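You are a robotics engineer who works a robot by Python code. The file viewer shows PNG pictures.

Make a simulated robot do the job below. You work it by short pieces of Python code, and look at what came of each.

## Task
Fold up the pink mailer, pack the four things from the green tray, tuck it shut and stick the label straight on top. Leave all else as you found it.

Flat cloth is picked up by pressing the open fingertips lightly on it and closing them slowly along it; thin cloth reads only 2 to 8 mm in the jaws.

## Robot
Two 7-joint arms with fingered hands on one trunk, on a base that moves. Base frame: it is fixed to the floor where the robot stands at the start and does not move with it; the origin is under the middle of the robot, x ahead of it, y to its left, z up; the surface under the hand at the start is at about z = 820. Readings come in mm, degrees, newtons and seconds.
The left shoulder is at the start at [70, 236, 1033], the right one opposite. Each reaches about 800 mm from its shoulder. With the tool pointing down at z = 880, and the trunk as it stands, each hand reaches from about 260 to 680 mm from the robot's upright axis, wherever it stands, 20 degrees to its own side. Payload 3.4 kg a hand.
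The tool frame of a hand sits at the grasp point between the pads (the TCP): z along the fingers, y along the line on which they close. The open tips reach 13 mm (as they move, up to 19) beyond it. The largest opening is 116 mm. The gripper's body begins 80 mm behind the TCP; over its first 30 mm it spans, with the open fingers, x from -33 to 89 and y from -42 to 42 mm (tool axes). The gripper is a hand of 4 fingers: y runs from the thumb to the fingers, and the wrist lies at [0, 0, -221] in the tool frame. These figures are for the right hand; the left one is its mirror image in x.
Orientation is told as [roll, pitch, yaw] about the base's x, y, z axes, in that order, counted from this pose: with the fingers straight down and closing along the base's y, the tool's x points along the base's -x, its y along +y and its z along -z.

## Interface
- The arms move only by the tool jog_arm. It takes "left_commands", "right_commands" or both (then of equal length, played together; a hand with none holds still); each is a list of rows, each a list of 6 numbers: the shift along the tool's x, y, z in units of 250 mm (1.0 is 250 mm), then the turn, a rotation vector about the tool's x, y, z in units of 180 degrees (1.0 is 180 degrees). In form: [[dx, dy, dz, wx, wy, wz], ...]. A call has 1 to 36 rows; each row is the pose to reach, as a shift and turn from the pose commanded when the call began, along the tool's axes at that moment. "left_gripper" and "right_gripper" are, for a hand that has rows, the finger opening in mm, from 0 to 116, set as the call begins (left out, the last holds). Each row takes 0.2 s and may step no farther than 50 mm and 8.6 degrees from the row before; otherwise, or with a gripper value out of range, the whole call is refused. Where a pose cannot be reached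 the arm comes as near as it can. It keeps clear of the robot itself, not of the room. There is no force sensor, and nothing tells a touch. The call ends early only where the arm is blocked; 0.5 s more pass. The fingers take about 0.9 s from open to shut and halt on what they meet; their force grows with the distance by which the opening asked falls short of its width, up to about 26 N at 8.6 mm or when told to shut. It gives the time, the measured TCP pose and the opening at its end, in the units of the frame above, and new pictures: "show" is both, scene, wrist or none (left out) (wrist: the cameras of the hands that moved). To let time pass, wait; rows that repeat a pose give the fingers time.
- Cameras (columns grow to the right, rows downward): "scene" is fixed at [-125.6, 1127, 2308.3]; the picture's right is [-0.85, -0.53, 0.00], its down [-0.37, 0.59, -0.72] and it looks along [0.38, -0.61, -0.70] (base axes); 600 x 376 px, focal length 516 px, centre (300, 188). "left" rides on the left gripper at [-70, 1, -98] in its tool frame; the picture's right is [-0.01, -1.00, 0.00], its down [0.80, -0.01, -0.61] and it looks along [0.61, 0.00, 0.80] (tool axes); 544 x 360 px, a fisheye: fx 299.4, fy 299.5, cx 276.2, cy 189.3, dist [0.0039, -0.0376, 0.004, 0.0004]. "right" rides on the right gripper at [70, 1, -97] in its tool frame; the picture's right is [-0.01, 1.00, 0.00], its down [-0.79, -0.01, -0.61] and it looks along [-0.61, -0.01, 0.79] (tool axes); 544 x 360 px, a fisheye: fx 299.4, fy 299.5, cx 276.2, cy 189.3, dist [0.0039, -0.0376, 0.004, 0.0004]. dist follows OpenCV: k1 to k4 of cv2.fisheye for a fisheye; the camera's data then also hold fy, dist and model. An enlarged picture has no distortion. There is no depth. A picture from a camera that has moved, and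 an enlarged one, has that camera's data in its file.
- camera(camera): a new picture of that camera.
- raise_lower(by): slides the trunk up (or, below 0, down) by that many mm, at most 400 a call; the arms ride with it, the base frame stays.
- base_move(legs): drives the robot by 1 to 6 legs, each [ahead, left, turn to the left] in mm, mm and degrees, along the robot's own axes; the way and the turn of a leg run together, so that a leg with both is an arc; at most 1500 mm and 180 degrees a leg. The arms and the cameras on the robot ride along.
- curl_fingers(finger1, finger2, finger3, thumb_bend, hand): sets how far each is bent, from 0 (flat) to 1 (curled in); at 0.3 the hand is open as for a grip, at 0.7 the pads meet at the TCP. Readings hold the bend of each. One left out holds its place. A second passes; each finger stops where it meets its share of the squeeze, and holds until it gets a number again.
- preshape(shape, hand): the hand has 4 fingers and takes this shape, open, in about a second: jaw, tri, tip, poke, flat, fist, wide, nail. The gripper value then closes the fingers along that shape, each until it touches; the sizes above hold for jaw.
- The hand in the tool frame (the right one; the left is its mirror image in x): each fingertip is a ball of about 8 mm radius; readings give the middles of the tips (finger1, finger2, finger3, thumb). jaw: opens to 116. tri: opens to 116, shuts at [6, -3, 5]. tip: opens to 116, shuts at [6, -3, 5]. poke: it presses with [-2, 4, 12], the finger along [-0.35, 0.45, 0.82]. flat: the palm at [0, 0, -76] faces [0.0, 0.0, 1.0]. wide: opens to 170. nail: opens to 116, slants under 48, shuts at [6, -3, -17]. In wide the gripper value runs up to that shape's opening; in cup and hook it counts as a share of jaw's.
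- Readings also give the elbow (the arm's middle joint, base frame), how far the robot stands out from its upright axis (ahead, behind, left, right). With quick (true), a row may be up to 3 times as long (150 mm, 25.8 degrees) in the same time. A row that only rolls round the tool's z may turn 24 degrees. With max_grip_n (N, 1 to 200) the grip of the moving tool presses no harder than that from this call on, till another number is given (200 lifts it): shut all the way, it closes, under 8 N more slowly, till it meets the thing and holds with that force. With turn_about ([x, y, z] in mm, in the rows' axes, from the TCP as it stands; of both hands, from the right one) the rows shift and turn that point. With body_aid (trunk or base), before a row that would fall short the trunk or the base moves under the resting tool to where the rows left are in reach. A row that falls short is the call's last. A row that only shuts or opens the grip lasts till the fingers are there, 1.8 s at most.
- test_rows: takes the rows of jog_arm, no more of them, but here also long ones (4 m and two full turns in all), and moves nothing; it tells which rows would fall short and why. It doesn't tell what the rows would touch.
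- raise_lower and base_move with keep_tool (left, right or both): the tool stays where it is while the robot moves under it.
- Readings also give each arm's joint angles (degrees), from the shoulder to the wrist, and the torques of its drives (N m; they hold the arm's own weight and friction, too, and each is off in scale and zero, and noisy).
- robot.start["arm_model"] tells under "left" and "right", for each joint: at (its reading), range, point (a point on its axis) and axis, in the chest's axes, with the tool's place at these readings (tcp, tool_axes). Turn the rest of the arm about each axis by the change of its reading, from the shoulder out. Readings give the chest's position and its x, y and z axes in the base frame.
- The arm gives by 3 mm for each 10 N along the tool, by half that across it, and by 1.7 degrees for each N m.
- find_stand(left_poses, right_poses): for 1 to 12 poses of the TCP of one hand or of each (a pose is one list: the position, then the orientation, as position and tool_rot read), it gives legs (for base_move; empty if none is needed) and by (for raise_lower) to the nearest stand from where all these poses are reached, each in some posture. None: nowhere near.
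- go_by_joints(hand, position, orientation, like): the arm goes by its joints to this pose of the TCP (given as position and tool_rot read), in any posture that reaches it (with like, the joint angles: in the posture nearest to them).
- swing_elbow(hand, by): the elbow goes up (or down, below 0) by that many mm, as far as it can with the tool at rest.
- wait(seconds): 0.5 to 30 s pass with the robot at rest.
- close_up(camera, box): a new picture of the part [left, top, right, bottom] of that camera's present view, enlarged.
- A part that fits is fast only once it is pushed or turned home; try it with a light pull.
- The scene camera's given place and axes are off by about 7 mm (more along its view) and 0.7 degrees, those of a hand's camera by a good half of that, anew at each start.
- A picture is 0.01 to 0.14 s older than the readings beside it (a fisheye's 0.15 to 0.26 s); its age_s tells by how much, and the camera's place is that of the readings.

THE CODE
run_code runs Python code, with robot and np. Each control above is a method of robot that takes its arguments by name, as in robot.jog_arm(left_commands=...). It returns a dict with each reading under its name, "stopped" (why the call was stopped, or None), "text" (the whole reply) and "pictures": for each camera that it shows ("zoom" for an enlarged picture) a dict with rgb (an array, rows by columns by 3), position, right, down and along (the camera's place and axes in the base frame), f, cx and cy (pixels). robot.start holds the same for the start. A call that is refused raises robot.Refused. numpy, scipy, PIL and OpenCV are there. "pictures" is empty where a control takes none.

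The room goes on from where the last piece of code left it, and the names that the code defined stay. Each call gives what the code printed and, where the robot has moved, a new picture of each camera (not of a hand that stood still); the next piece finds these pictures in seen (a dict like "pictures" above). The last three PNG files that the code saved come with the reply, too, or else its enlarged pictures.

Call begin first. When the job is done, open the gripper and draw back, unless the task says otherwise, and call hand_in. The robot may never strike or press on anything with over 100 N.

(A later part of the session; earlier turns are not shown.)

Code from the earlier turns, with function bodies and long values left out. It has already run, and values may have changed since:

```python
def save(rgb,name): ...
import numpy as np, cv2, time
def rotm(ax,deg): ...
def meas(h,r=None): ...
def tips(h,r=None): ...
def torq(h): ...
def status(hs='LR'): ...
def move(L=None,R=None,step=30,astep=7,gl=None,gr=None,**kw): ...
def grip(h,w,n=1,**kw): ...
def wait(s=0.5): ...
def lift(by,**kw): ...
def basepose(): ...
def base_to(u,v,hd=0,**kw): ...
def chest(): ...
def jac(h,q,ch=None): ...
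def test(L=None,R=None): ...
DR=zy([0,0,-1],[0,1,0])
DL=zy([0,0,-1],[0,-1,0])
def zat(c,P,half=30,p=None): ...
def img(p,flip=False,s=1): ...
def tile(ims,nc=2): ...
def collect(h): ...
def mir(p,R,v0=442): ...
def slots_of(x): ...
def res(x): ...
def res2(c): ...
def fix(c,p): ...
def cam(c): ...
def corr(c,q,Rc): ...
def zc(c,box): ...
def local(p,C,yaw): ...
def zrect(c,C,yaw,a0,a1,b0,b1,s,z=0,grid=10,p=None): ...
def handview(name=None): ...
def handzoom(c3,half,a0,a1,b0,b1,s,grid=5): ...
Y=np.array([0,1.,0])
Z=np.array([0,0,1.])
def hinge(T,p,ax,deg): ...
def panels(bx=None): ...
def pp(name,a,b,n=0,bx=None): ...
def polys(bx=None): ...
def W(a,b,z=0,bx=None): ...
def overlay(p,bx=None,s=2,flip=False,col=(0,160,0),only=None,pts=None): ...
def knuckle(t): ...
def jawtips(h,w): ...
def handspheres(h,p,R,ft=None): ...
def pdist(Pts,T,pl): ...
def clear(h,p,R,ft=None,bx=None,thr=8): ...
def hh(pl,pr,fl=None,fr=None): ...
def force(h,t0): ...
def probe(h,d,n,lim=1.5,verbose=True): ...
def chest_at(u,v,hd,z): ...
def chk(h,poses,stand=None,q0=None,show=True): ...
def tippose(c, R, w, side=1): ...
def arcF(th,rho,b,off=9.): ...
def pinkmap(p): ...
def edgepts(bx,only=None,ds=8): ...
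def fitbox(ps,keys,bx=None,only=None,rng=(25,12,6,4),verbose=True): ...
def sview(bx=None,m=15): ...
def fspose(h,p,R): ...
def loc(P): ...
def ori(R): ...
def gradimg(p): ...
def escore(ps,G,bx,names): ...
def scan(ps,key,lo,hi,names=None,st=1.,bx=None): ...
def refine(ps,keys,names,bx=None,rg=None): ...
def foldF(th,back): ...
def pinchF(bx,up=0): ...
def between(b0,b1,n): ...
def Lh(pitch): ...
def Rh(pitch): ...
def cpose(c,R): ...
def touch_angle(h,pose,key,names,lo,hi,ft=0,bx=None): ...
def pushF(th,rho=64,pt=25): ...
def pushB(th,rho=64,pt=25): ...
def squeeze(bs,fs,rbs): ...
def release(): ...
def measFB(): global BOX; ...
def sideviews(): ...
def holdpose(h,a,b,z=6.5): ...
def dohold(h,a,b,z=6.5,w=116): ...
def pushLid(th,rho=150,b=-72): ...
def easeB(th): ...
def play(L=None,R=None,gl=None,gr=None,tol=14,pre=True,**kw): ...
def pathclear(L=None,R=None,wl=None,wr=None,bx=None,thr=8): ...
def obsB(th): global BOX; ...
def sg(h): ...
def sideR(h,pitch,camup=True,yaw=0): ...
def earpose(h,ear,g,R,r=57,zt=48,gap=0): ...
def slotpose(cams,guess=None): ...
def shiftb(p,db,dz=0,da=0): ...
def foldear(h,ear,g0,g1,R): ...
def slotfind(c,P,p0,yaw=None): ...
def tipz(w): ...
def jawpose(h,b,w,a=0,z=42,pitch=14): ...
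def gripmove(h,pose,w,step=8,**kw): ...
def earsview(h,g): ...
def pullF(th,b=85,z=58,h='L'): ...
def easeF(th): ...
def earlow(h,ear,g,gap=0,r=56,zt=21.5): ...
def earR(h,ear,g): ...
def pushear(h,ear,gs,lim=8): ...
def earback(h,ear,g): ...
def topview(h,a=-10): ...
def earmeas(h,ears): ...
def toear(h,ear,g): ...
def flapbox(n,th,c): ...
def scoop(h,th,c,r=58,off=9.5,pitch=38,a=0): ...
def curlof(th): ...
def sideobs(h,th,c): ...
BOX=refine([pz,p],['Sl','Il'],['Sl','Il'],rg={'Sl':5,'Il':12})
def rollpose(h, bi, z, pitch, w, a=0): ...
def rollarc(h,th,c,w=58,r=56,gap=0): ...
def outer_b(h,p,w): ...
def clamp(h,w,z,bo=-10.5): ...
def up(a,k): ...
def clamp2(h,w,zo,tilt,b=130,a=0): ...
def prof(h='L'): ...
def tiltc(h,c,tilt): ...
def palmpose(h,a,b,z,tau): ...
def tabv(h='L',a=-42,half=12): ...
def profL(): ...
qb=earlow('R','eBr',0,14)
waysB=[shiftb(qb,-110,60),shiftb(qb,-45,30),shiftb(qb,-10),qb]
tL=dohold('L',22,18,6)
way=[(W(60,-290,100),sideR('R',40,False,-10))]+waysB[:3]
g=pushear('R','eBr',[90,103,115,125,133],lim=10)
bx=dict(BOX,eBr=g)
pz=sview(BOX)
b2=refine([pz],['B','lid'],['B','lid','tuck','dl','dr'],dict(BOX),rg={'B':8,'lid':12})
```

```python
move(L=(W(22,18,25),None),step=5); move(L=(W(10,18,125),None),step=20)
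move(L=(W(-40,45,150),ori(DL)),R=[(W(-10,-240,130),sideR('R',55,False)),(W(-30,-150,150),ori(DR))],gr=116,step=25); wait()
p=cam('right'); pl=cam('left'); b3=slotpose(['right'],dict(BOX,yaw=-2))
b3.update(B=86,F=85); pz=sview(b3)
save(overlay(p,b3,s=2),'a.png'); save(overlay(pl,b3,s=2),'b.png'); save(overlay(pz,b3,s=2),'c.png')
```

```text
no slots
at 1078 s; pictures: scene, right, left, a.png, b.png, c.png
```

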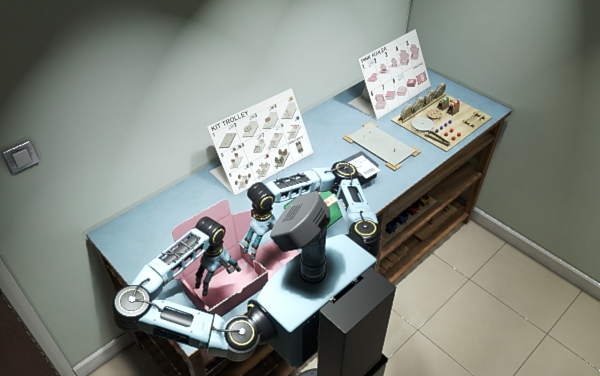

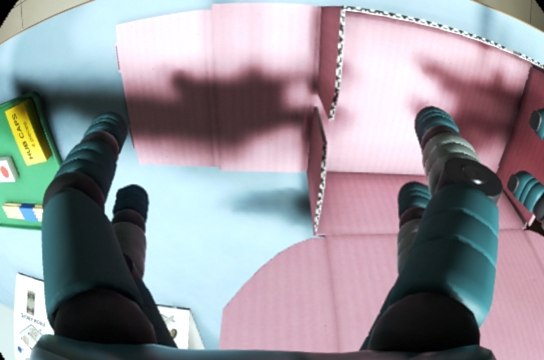

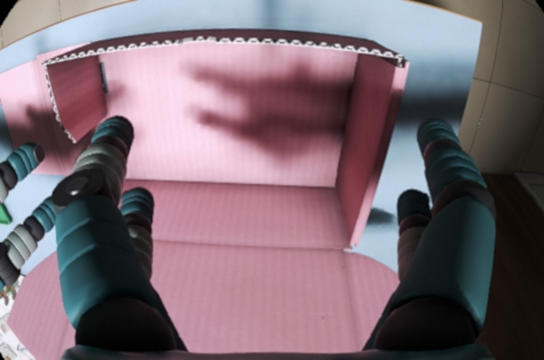

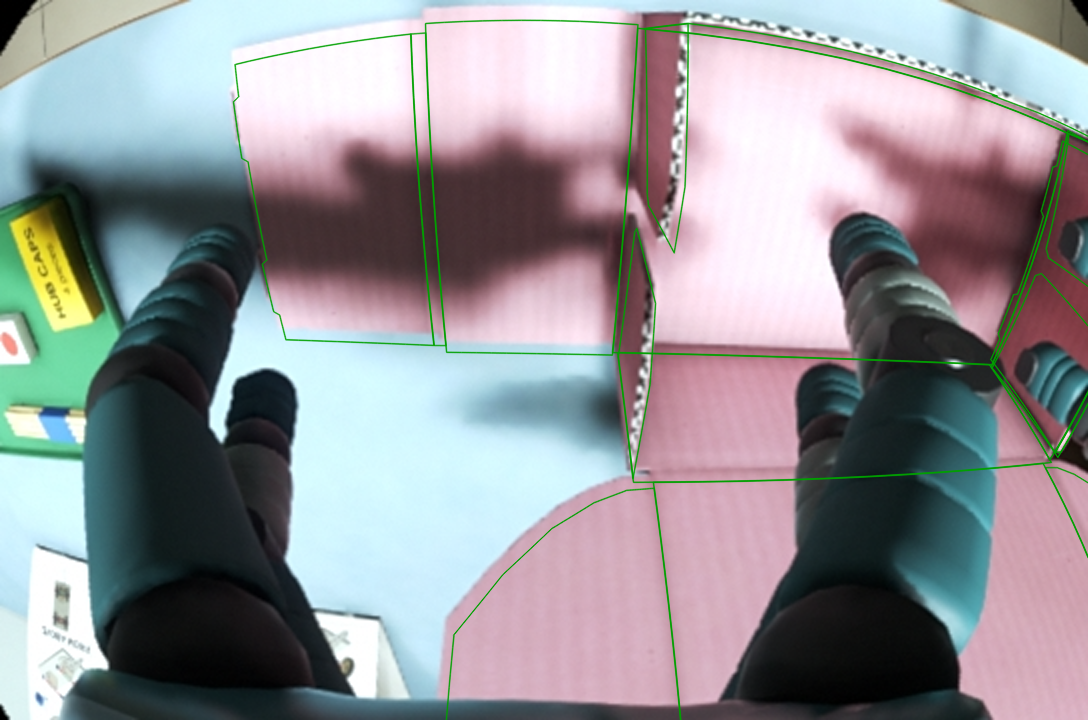

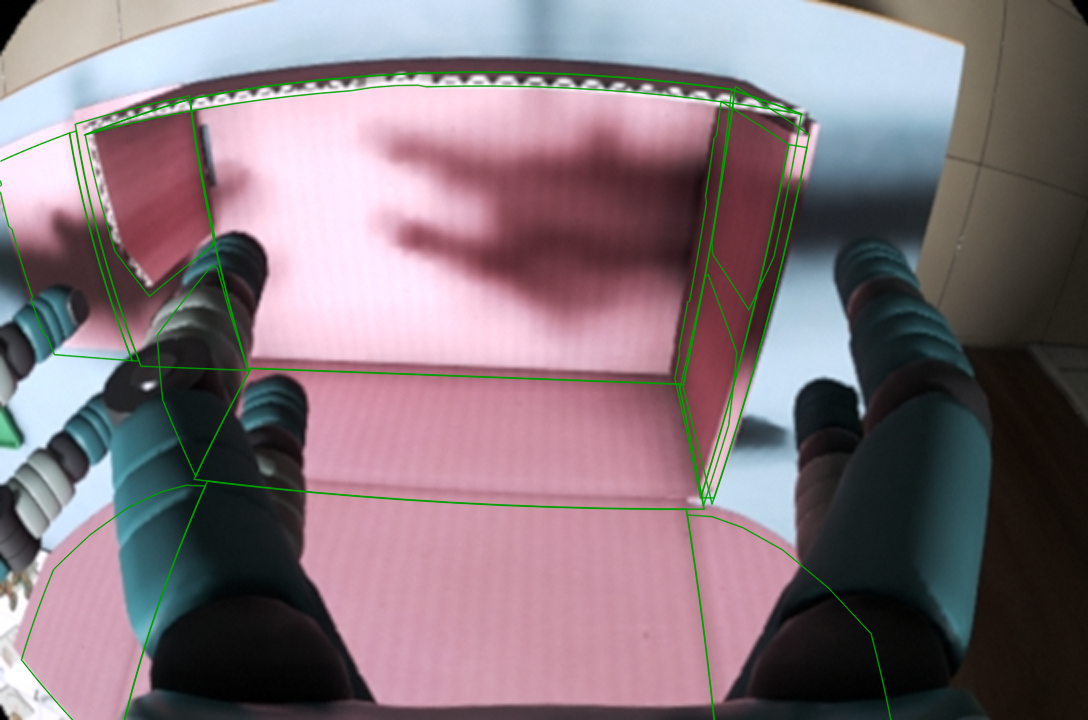

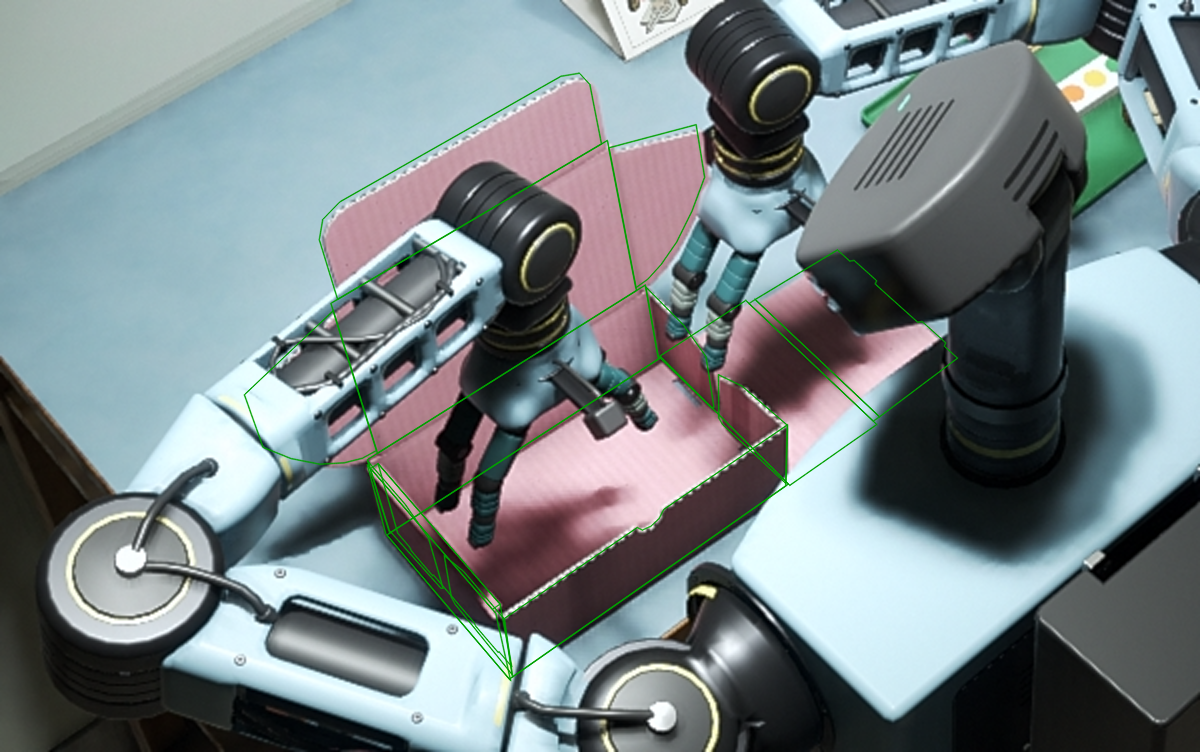

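```python
b3.update(u=500.5,yaw=-2.3,eFr=92,eBr=90,F=87)
b4=fitbox([p,pl,pz],['u','v','yaw','B'],b3,only=['Sr','Mr','Ir','dr','dl','tuck','lid'],rng=(10,6,4))
for k,lo,hi in [('F',78,95),('eFr',80,105),('eBr',80,105)]: b4[k]=scan([p,pl,pz],k,lo,hi,bx=b4,st=0.5)
BOX.update(b4); print(BOX)
save(overlay(p,BOX,s=2),'a.png'); save(overlay(pl,BOX,s=2),'b.png')
pl=cam('left'); save(tile([img(zat('left',W(a,114,3),half=12,p=pl)) for a in(-42,42)],2),'c.png')
```

```text
fit {'u': 497.54, 'v': 523.53, 'yaw': -1.96, 'B': 85.84} n 171 med 0.71 inl 0.85
scan F 90.0 peak 17.0 med 7.9
scan eFr 94.5 peak 8.2 med 4.7
scan eBr 91.5 peak 8.8 med 4.6
{'u': 497.54, 'v': 523.53, 'yaw': -1.96, 'F': 90.0, 'B': 85.84, 'lid': -1, 'eFl': 90.0, 'eBl': 90, 'Sl': 90, 'Ml': 90, 'Il': 90, 'eFr': 94.5, 'eBr': 91.5}
at 1078 s; pictures: a.png, b.png, c.png
```

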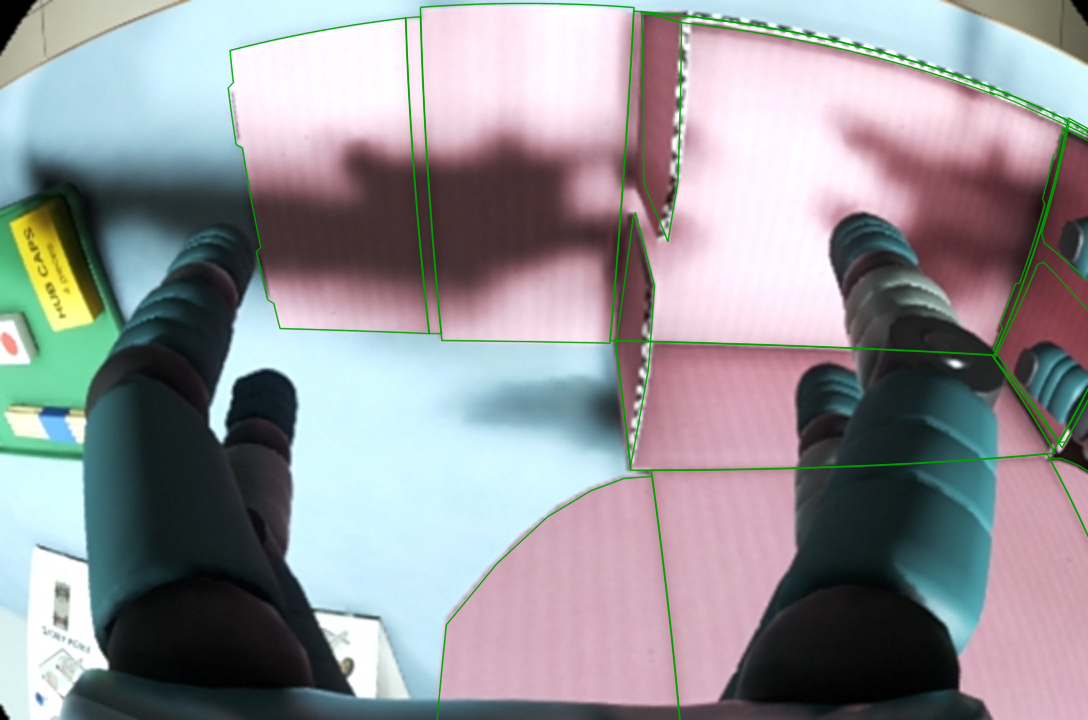

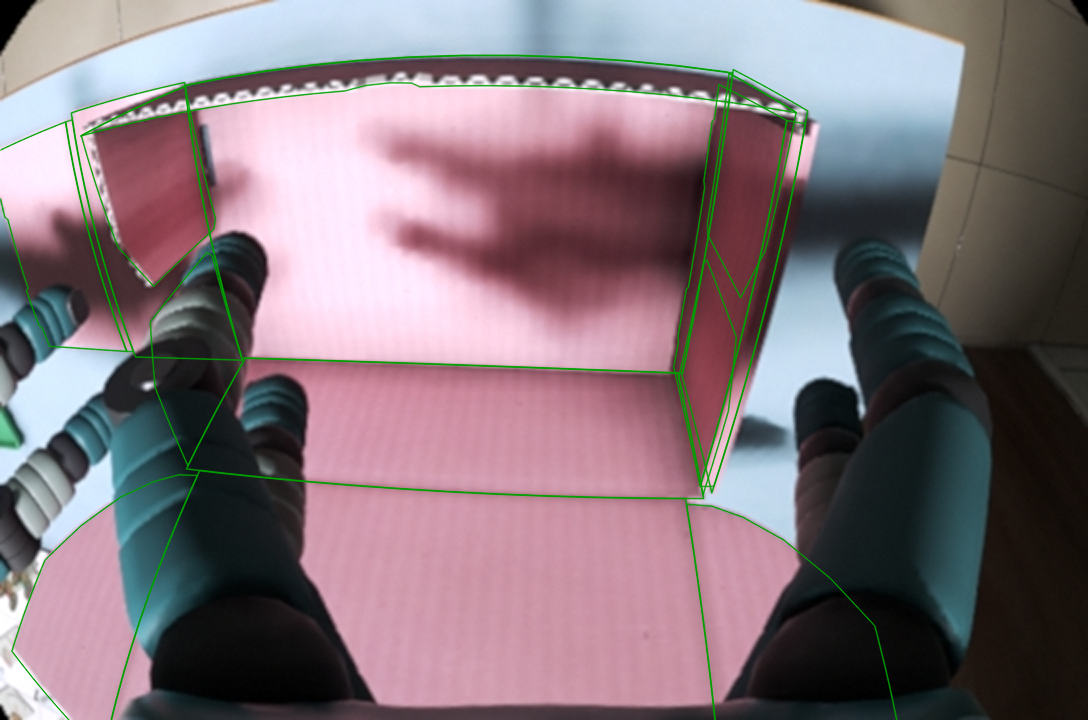

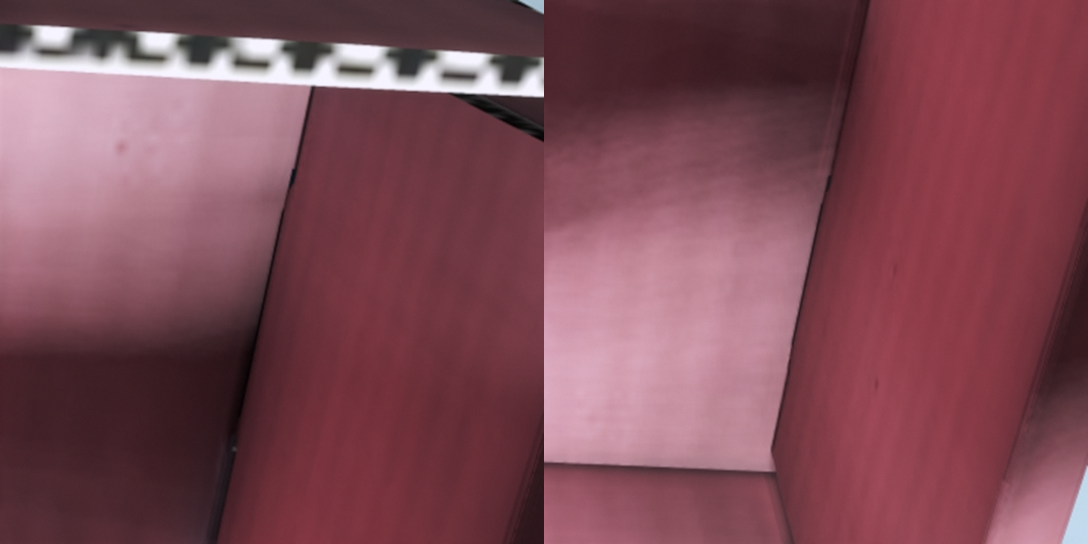

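```python
BOX.update(F=88.7)
lift(60); base_to(62,452,0); print(basepose(),chest()[0])
def pinchL(bx,b=45,up=0): return pp('F',-76.5-55,b,0,bx)+[0,0,5+up], rotm(Z,bx['yaw']+90)@ori(DR)
def Lv(): return rotm(Z,BOX['yaw']+90)@ori(DR)
print(Lv().round(2))
chk('L',[(W(-70,45,150),rotm(Z,-45)@ori(DL)),pinchL(BOX,up=60),pinchL(BOX),pinchL(BOX,up=40)])
sc=scoop('R',0,0,r=56); print(loc(sc[0]))
chk('R',[shiftb(sc,-50,100),shiftb(sc,-50,36),shiftb(sc,0,36)]+[scoop('R',t,curlof(t),r=56) for t in (20,45,70,90)])
for qq in [shiftb(sc,-50,34),shiftb(sc,0,34),scoop('R',15,12,r=56)]: print(clear('R',qq[0],qq[1],40,bx=dict(BOX,z=860.8),thr=12))
```

```text
(np.float64(64.47495718323181), np.float64(449.21992375252063), np.float64(-0.10000000000000142)) [  69.36922554  449.51341532 1193.6       ]
[[-0.07 -1.    0.  ]
 [-1.    0.07  0.  ]
 [ 0.    0.   -1.  ]]
L [429. 571. 970.] e 0 0 q [ 96.  47. -97. 126.  92. -86. -58.] mar 18 d 313 wrist/chest [360. 122.  -1.] elb [ 345.  863. 1213.]
L [421. 571. 941.] e 0 0 q [  91.   47.  -97.  128.   86.  -84. -103.] mar 16 d 308 wrist/chest [352. 122. -30.] elb [ 345.  865. 1193.]
L [421. 571. 881.] e 0 0 q [  79.   46.  -97.  125.   75.  -82. -104.] mar 19 d 319 wrist/chest [352. 122. -90.] elb [ 343.  862. 1151.]
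L [421. 571. 921.] e 0 0 q [  86.   47.  -97.  127.   82.  -84. -103.] mar 17 d 310 wrist/chest [352. 122. -50.] elb [ 344.  864. 1178.]
[   0.         -251.20153246   16.44260848]
R [487. 223. 936.] e 0 0 q [ 35.  77. -50. 104. 128. -63. -82.] mar 36 d 400 wrist/chest [ 413. -401. -120.] elb [ 199.  -50. 1135.]
R [487. 223. 872.] e 0 0 q [ 13.  63. -28.  98. 114. -68. -84.] mar 46 d 424 wrist/chest [ 413. -401. -184.] elb [ 192.  -26. 1067.]
R [489. 272. 872.] e 0 0 q [ 12.  55. -25. 102. 104. -69. -75.] mar 42 d 409 wrist/chest [ 415. -351. -184.] elb [ 197.   -4. 1034.]
R [489. 283. 902.] e 0 0 q [ 13.  55. -23. 106. 103. -70. -69.] mar 38 d 393 wrist/chest [ 415. -340. -154.] elb [ 201.   -5. 1037.]
R [491. 332. 961.] e 0 0 q [ 24.  54. -29. 113. 101. -70. -55.] mar 31 d 365 wrist/chest [ 416. -291.  -95.] elb [ 230.   -1. 1046.]
R [493. 389. 986.] e 0 0 q [ 35.  49. -39. 115.  96. -67. -43.] mar 29 d 357 wrist/chest [ 418. -235.  -70.] elb [ 266.   18. 1048.]
R [495. 438. 987.] e 0 0 q [ 42.  43. -47. 114.  90. -64. -37.] mar 30 d 363 wrist/chest [ 420. -185.  -69.] elb [ 295.   41. 1046.]
[]
['Ir-dist2 1']
['Ir-tip2 -9']
at 1080 s; pictures: scene, right, left
```

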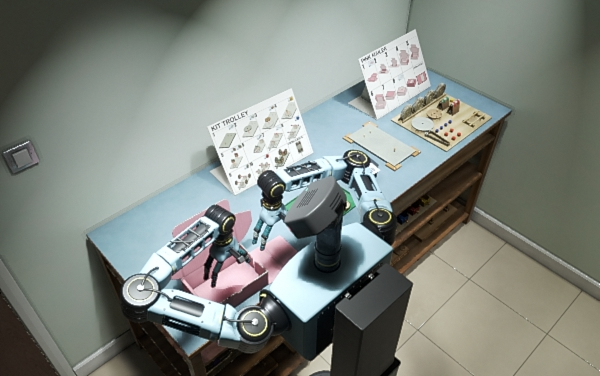

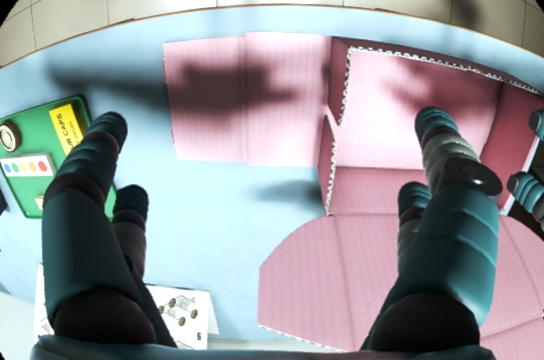

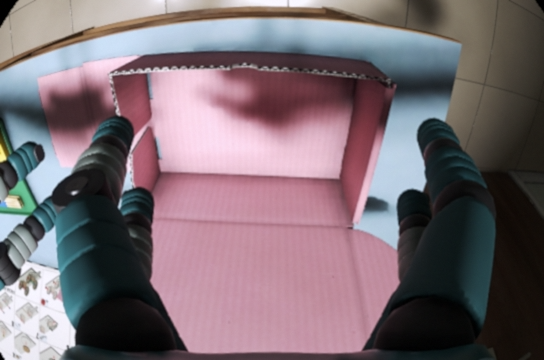

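```python
def Lv(): return rotm(Z,90)@ori(DR)
def pinchL(bx,b=45,up=0): return pp('F',-76.5-55,b,0,bx)+[0,0,5+up], rotm(Z,bx['yaw']+90)@DR
def clamp2(h,w,zo,tilt,b=130,a=0):
    R=sideR(h,90-tilt,False); inward=rotm(Z,BOX['yaw'])@np.array([0,-sg(h),0.]); side=1 if R[:,1]@inward>0 else -1
    return tippose(W(a,sg(h)*b,zo),R,w,-side)
def palmpose(h,a,b,z,tau):
    R=rotm(Z,BOX['yaw'])@rotm(Y,-tau)@rotm(Z,-BOX['yaw'])@sideR(h,90,False); return cpose(W(a,b,z),R)
print(pinchL(BOX)[1].round(2))
move(R=[(W(-30,-230,150),sideR('R',65,False)),shiftb(sc,-48,100)],gr=40,step=25)
move(L=[(W(-75,45,150),rotm(Z,-45)@ori(DL)),pinchL(BOX,up=60)],gl=36,step=25)
move(L=pinchL(BOX),R=shiftb(sc,-48,34),step=12); wait()
print([loc(t).round(1) for t in tips('L')])
grip('L',0,2,max_grip_n=14); wait(0.8); status()
print([loc(t).round(1) for t in tips('L')],[loc(t).round(1) for t in tips('R')])
pz=sview(BOX); save(overlay(pz,BOX,s=2),'a.png')
```

```text
[[-0.03 -1.    0.  ]
 [-1.    0.03  0.  ]
 [ 0.    0.   -1.  ]]
[array([-103.1,   62. ,   57.6]), array([-103.3,   25.4,   57.6]), array([-52.1,  24.1,  56.8]), array([-51.5,  61.8,  56.7])]
L p [421.2 569.8 881.9] err [-0.1 -1.4  1.1] aerr 0.2 z [-0.  0. -1.] y [-1.    0.03  0.  ] w 2.7 q [  92.   44. -110.  125.   80.  -74. -100.]
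R p [484.9 225.  871.1] err [-2.4  0.5  0.7] aerr 0.5 z [ 0.03  0.78 -0.62] y [0.03 0.62 0.78] w 39.7 q [ 46.  74. -72.  98. 133. -55. -92.]
[array([-87.5,  62.8,  59. ]), array([-86.9,  24.9,  59.6]), array([-72.9,  24.9,  58.3]), array([-72.4,  61.9,  59.5])] [array([ -21. , -277.7,   70.3]), array([  16.8, -277.5,   70.3]), array([  16.8, -311.9,   26.3]), array([ -20.8, -312. ,   26.3])]
at 1091 s; pictures: scene, right, left, a.png
```

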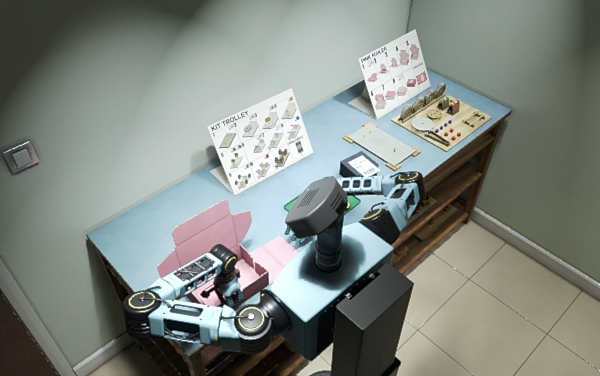

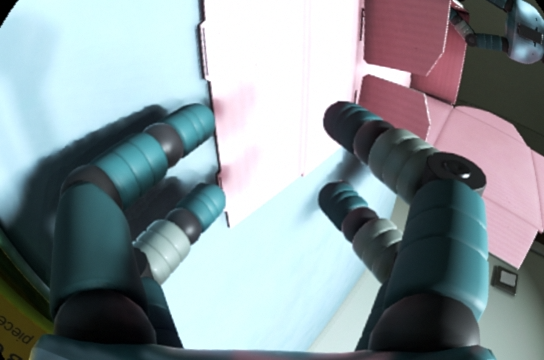

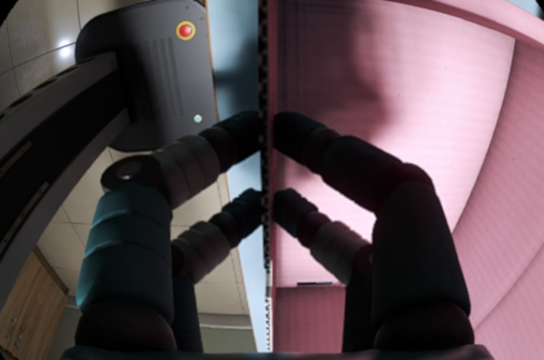

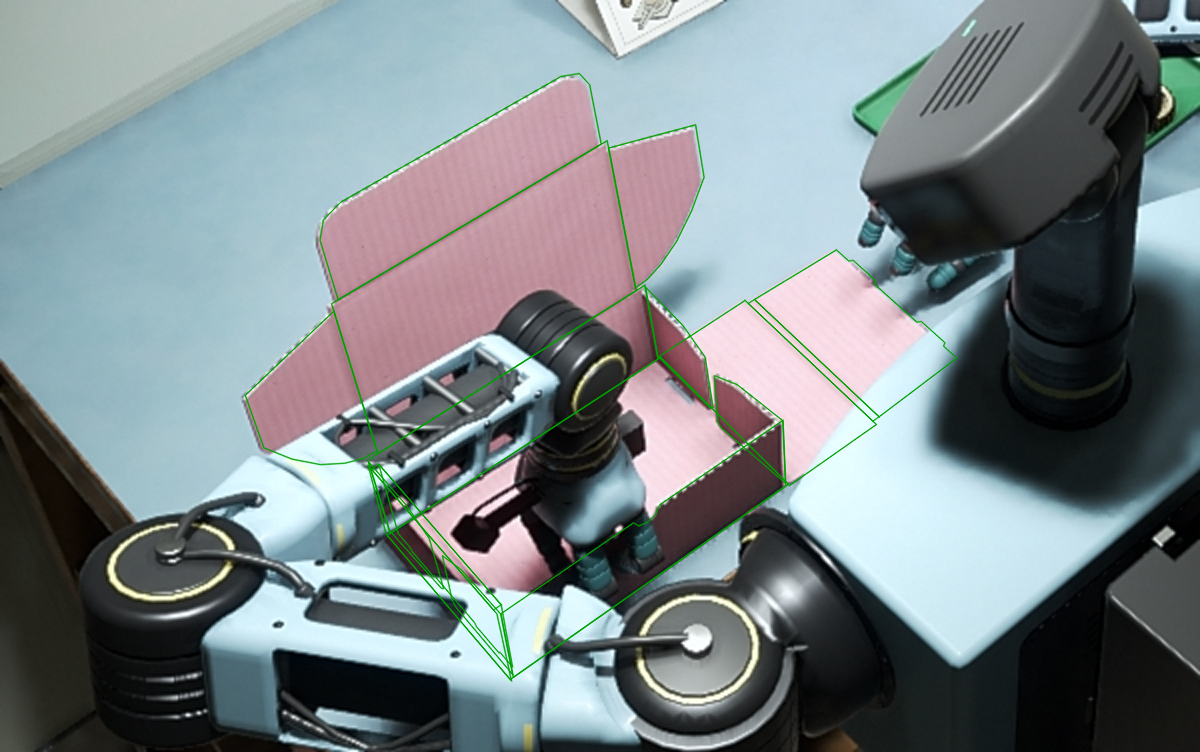

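```python
move(L=pinchL(BOX,up=25),step=5); wait(0.8)
bx=dict(BOX,z=820.8+25); pz=sview(bx); save(overlay(pz,bx,s=2),'a.png'); p=cam('right'); save(overlay(p,bx,s=2),'b.png')
```

```text
at 1094 s; pictures: scene, left, a.png, b.png
```

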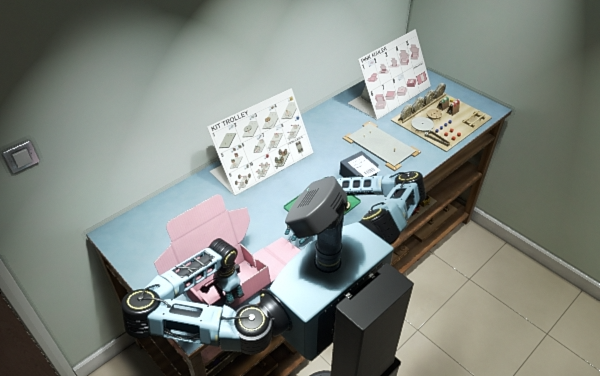

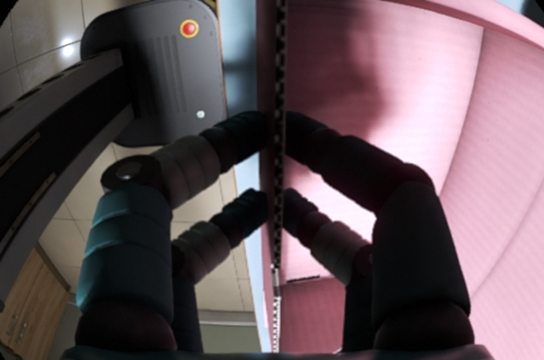

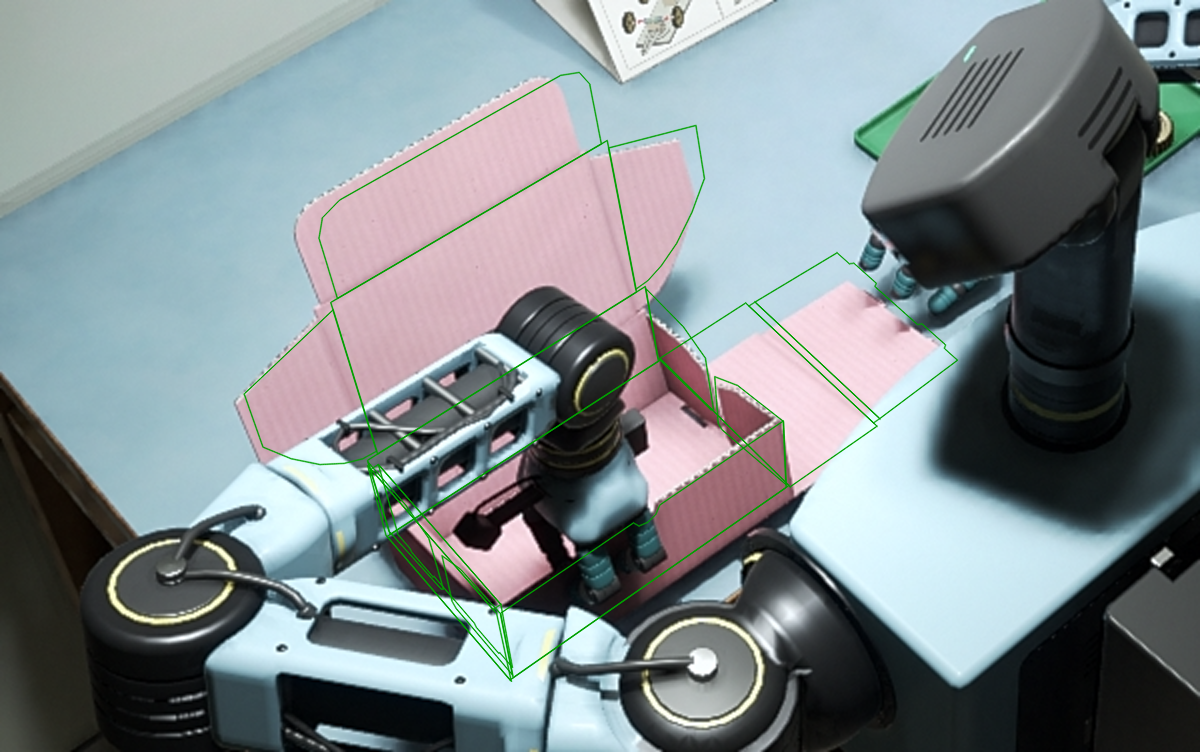

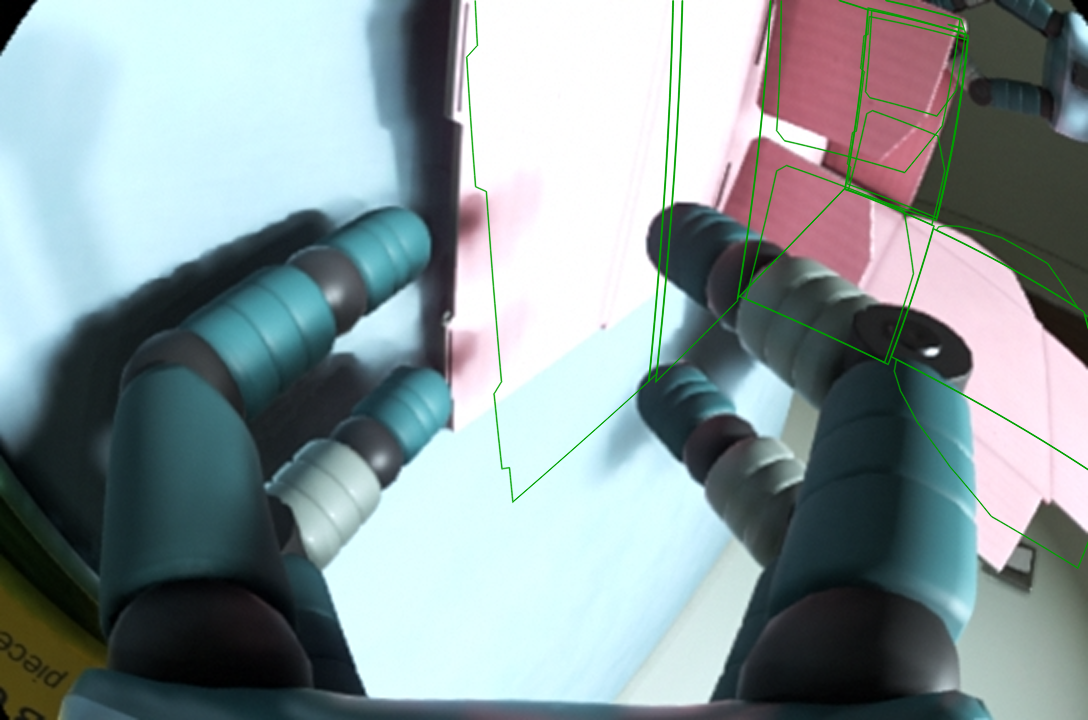

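```python
move(L=pinchL(BOX,up=0),step=5); wait(0.5)
def rolled(pose,deg):
    ax=rotm(Z,BOX['yaw'])@np.array([1.,0,0]); Rr=rotm(ax,-deg); o=W(0,121,0)
    return o+Rr@(pose[0]-o), Rr@pose[1]
print(loc(rolled((W(0,-288,1),np.eye(3)),7)[0]))
move(L=[rolled(pinchL(BOX),d) for d in (2,4,7)],step=5); wait(0.8)
p=cam('right'); E=[rolled((W(a,-288,1),np.eye(3)),7)[0] for a in (-71,-25,25,71)]
save(overlay(p,BOX,s=2,only=['Sr'],pts=E),'b.png'); pz=sview(BOX); save(overlay(pz,BOX,s=2,pts=E),'a.png')
```

```text
[   0.         -284.82950668   50.8371076 ]
at 1098 s; pictures: scene, left, b.png, a.png
```

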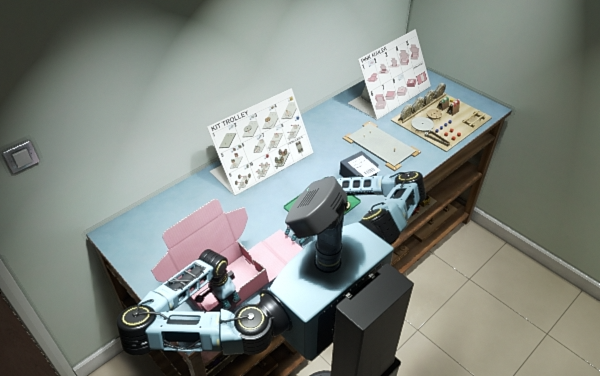

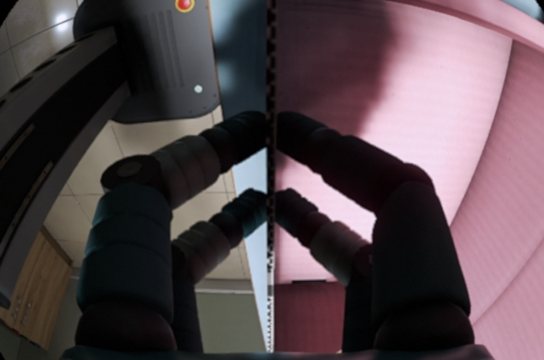

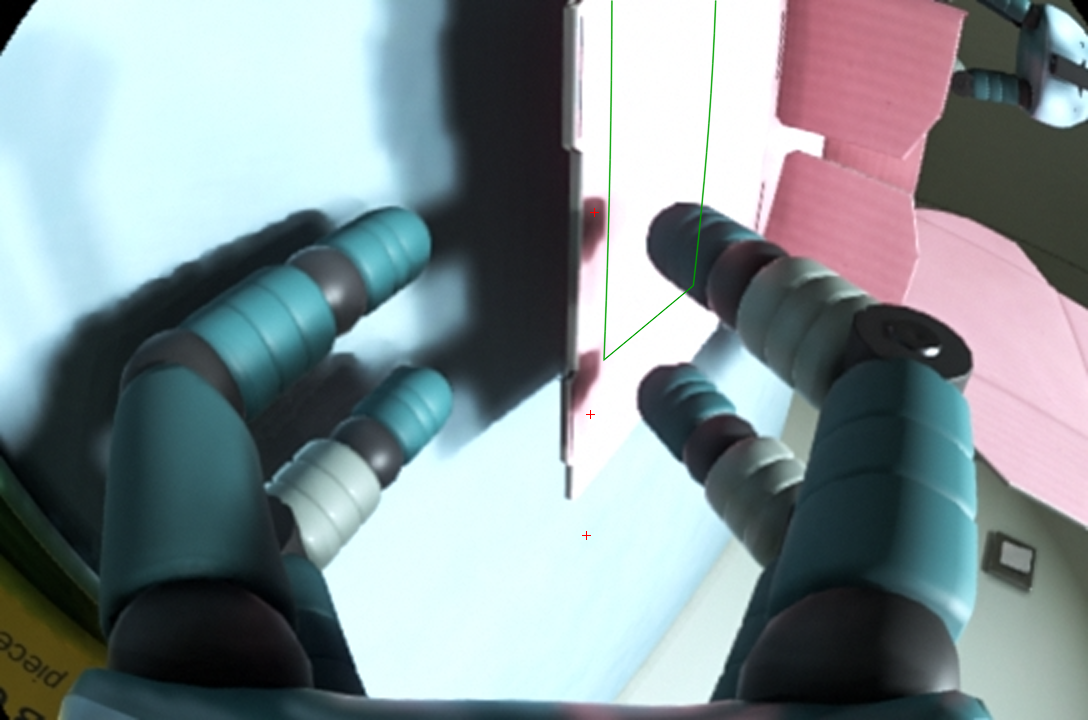

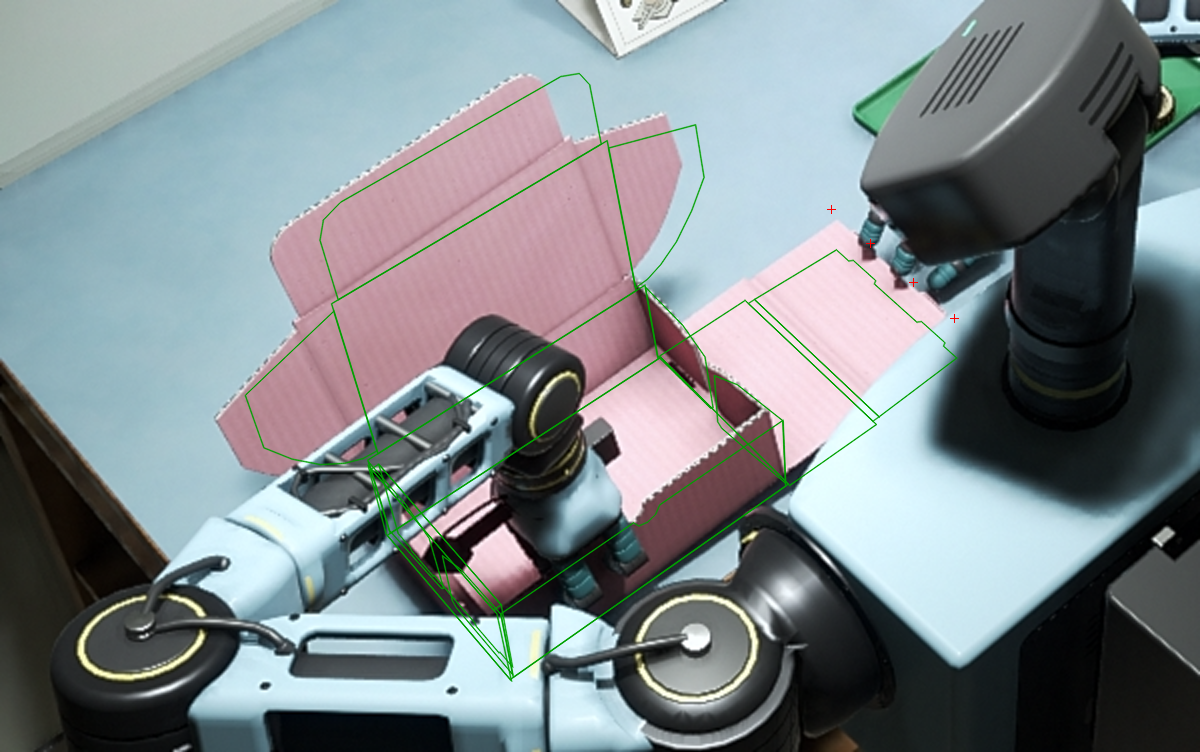

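```python
move(R=shiftb(sc,4,30,-4),step=8); wait(0.3)
move(L=[rolled(pinchL(BOX),d) for d in (4,2,0)],R=[shiftb(sc,4,33,-4),shiftb(sc,4,38,-4),shiftb(scoop('R',14,11,r=56),0,0,-4)],step=5); wait(0.5)
tL=torq('L'); move(L=pinchL(BOX,up=-3),step=2); wait(0.5); print(force('L',tL).round(1)); status()
bx=flapbox('r',14,11); p=cam('right'); pz=sview(bx); pl=cam('left')
b4=fitbox([pz,p,pl],['u','v','yaw','B'],bx,only=['dr','dl','tuck','lid','eBr'],rng=(14,8,4))
save(overlay(p,b4,s=2),'b.png');  save(overlay(pz,b4,s=2),'a.png'); save(overlay(pl,b4,s=2),'c.png')
```

```text
Traceback (most recent call last):
  File "code125", line 1, in <module>
    move(R=shiftb(sc,4,30,-4),step=8); wait(0.3)
                                       ~~~~^^^^^
Refused: 0.3 is not a number from 0.5 to 30
at 1100 s; pictures: scene, right
```

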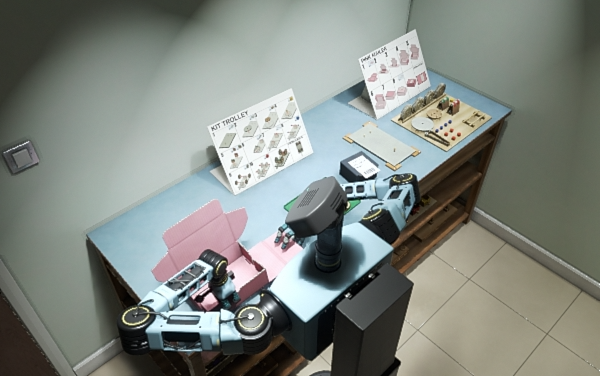

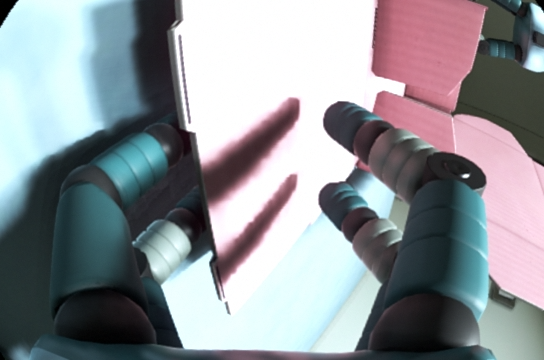

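```python
move(L=[rolled(pinchL(BOX),d) for d in (4,2,0)],R=[shiftb(sc,4,33,-4),shiftb(sc,4,38,-4),shiftb(scoop('R',14,11,r=56),0,0,-4)],step=5); wait(0.5)
tL=torq('L'); move(L=pinchL(BOX,up=-3),step=2); wait(0.5); print(force('L',tL).round(1)); status()
bx=flapbox('r',14,11); p=cam('right'); pz=sview(bx); pl=cam('left')
b4=fitbox([pz,p,pl],['u','v','yaw','B'],bx,only=['dr','dl','tuck','lid','eBr'],rng=(14,8,4))
save(overlay(p,b4,s=2),'b.png');  save(overlay(pz,b4,s=2),'a.png'); save(overlay(pl,b4,s=2),'c.png')
```

```text
[-0.8  2.  -2.8]
L p [421.5 569.4 881.3] err [ 0.2 -1.7  3.5] aerr 0.1 z [ 0. -0. -1.] y [-1.    0.03 -0.  ] w 2.3 q [  91.   44. -109.  125.   80.  -74. -100.]
R p [483.5 273.3 883.9] err [-1.5 -3.3  1.1] aerr 0.5 z [ 0.03  0.78 -0.62] y [0.03 0.62 0.78] w 39.6 q [ 47.  71. -72. 105. 126. -50. -82.]
fit {'u': 488.43, 'v': 522.67, 'yaw': -1.24, 'B': 84.29} n 131 med 0.99 inl 0.66
at 1103 s; pictures: scene, right, left, b.png, a.png, c.png
```

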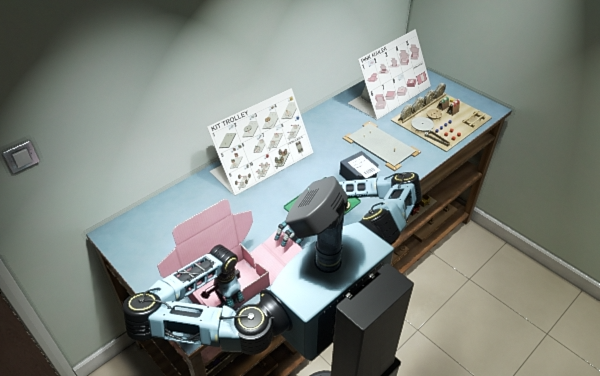

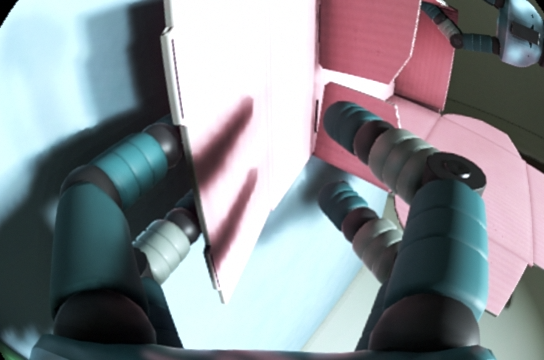

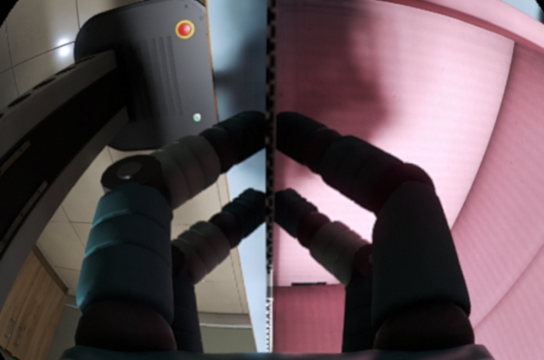

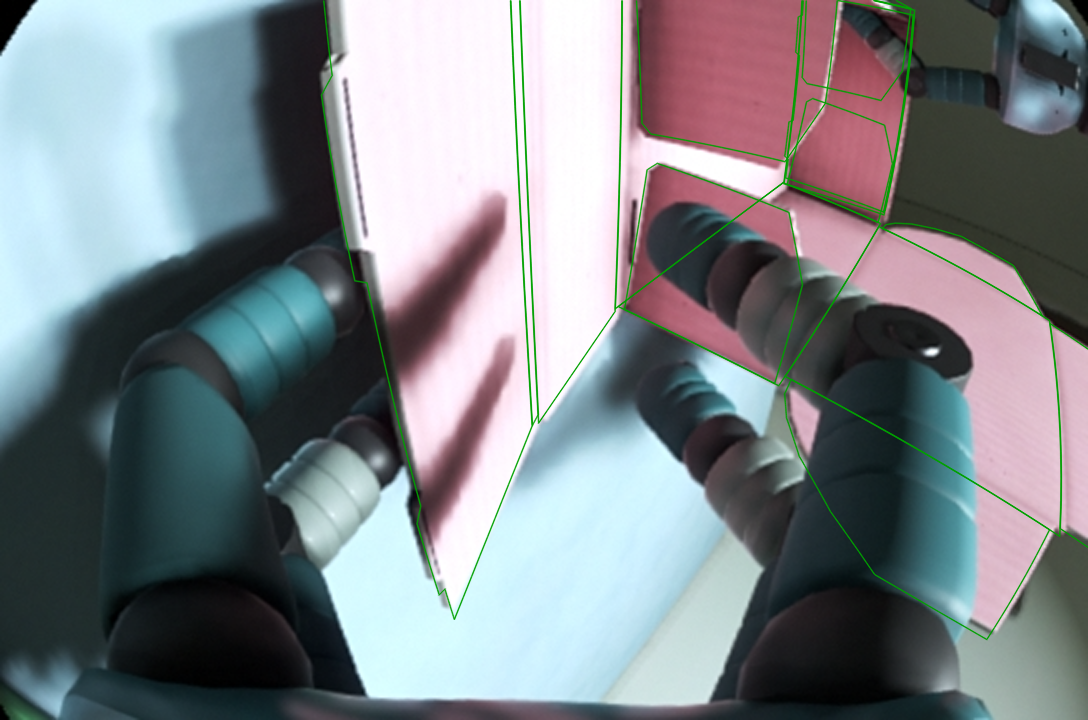

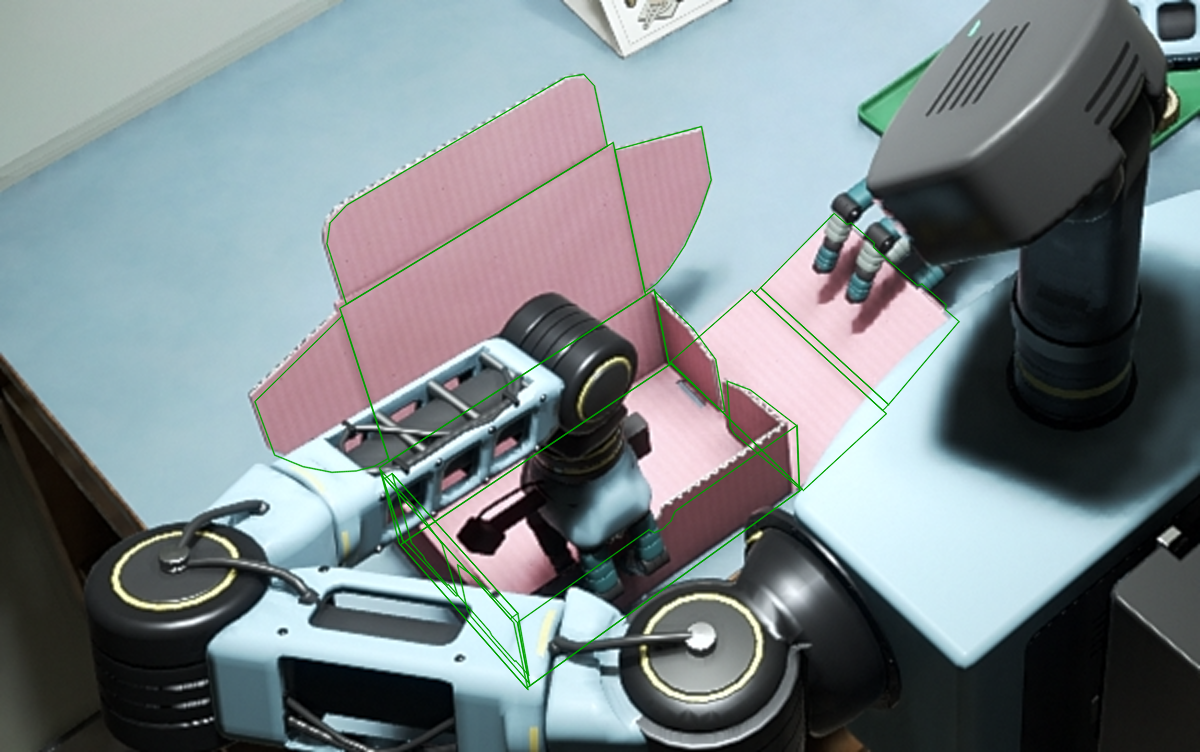

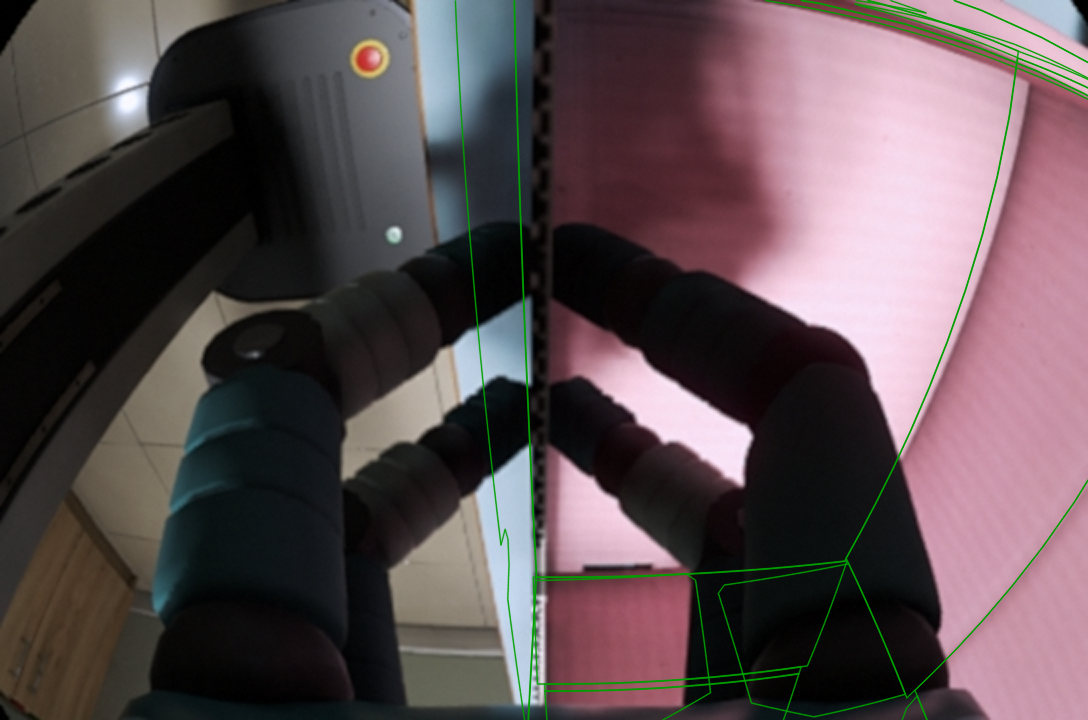

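```python
BOX.update(u=494,v=523.5,yaw=-1.8,B=85.5,F=91)
ths=[20,30,40,50,60,70,80,90]
way=[scoop('R',t,curlof(t),r=56) for t in ths]
for t,qq in zip(ths,way): print(t,clear('R',qq[0],qq[1],40,bx=flapbox('r',t,curlof(t)),thr=5),hh(meas('L'),qq,0,40)[0])
tR=torq('R')
for i in range(0,8,2):
    move(R=way[i:i+2],step=9); print(ths[i+1],force('R',tR).round(1),force('L',tL).round(1))
wait(); bx,pz,p=sideobs('R',90,30); save(overlay(pz,bx,s=2),'a.png'); save(overlay(p,bx,s=2),'b.png')
```

```text
20 ['Ir-tip2 1'] 226
30 ['Ir-tip2 0'] 209
40 ['Ir-tip2 0'] 185
50 ['Ir-tip3 0'] 165
60 ['Ir-tip3 0'] 143
70 ['Ir-tip2 0'] 120
80 ['Ir-tip2 0'] 97
90 ['Ir-tip3 0'] 73
30 [ 2.2  3.  -1. ] [-0.4 -0.5 -4.4]
50 [ 2.8  5.3 -2. ] [ 0.3 -0.2 -4.1]
70 [ 3.5  7.  -0.9] [-0.2 -0.2 -4. ]
90 [ 4.6 10.2 -1.7] [-0.5 -1.2 -4.6]
refine {'Sr': 91.5, 'Ir': 11.25}
at 1111 s; pictures: scene, right, a.png, b.png
```

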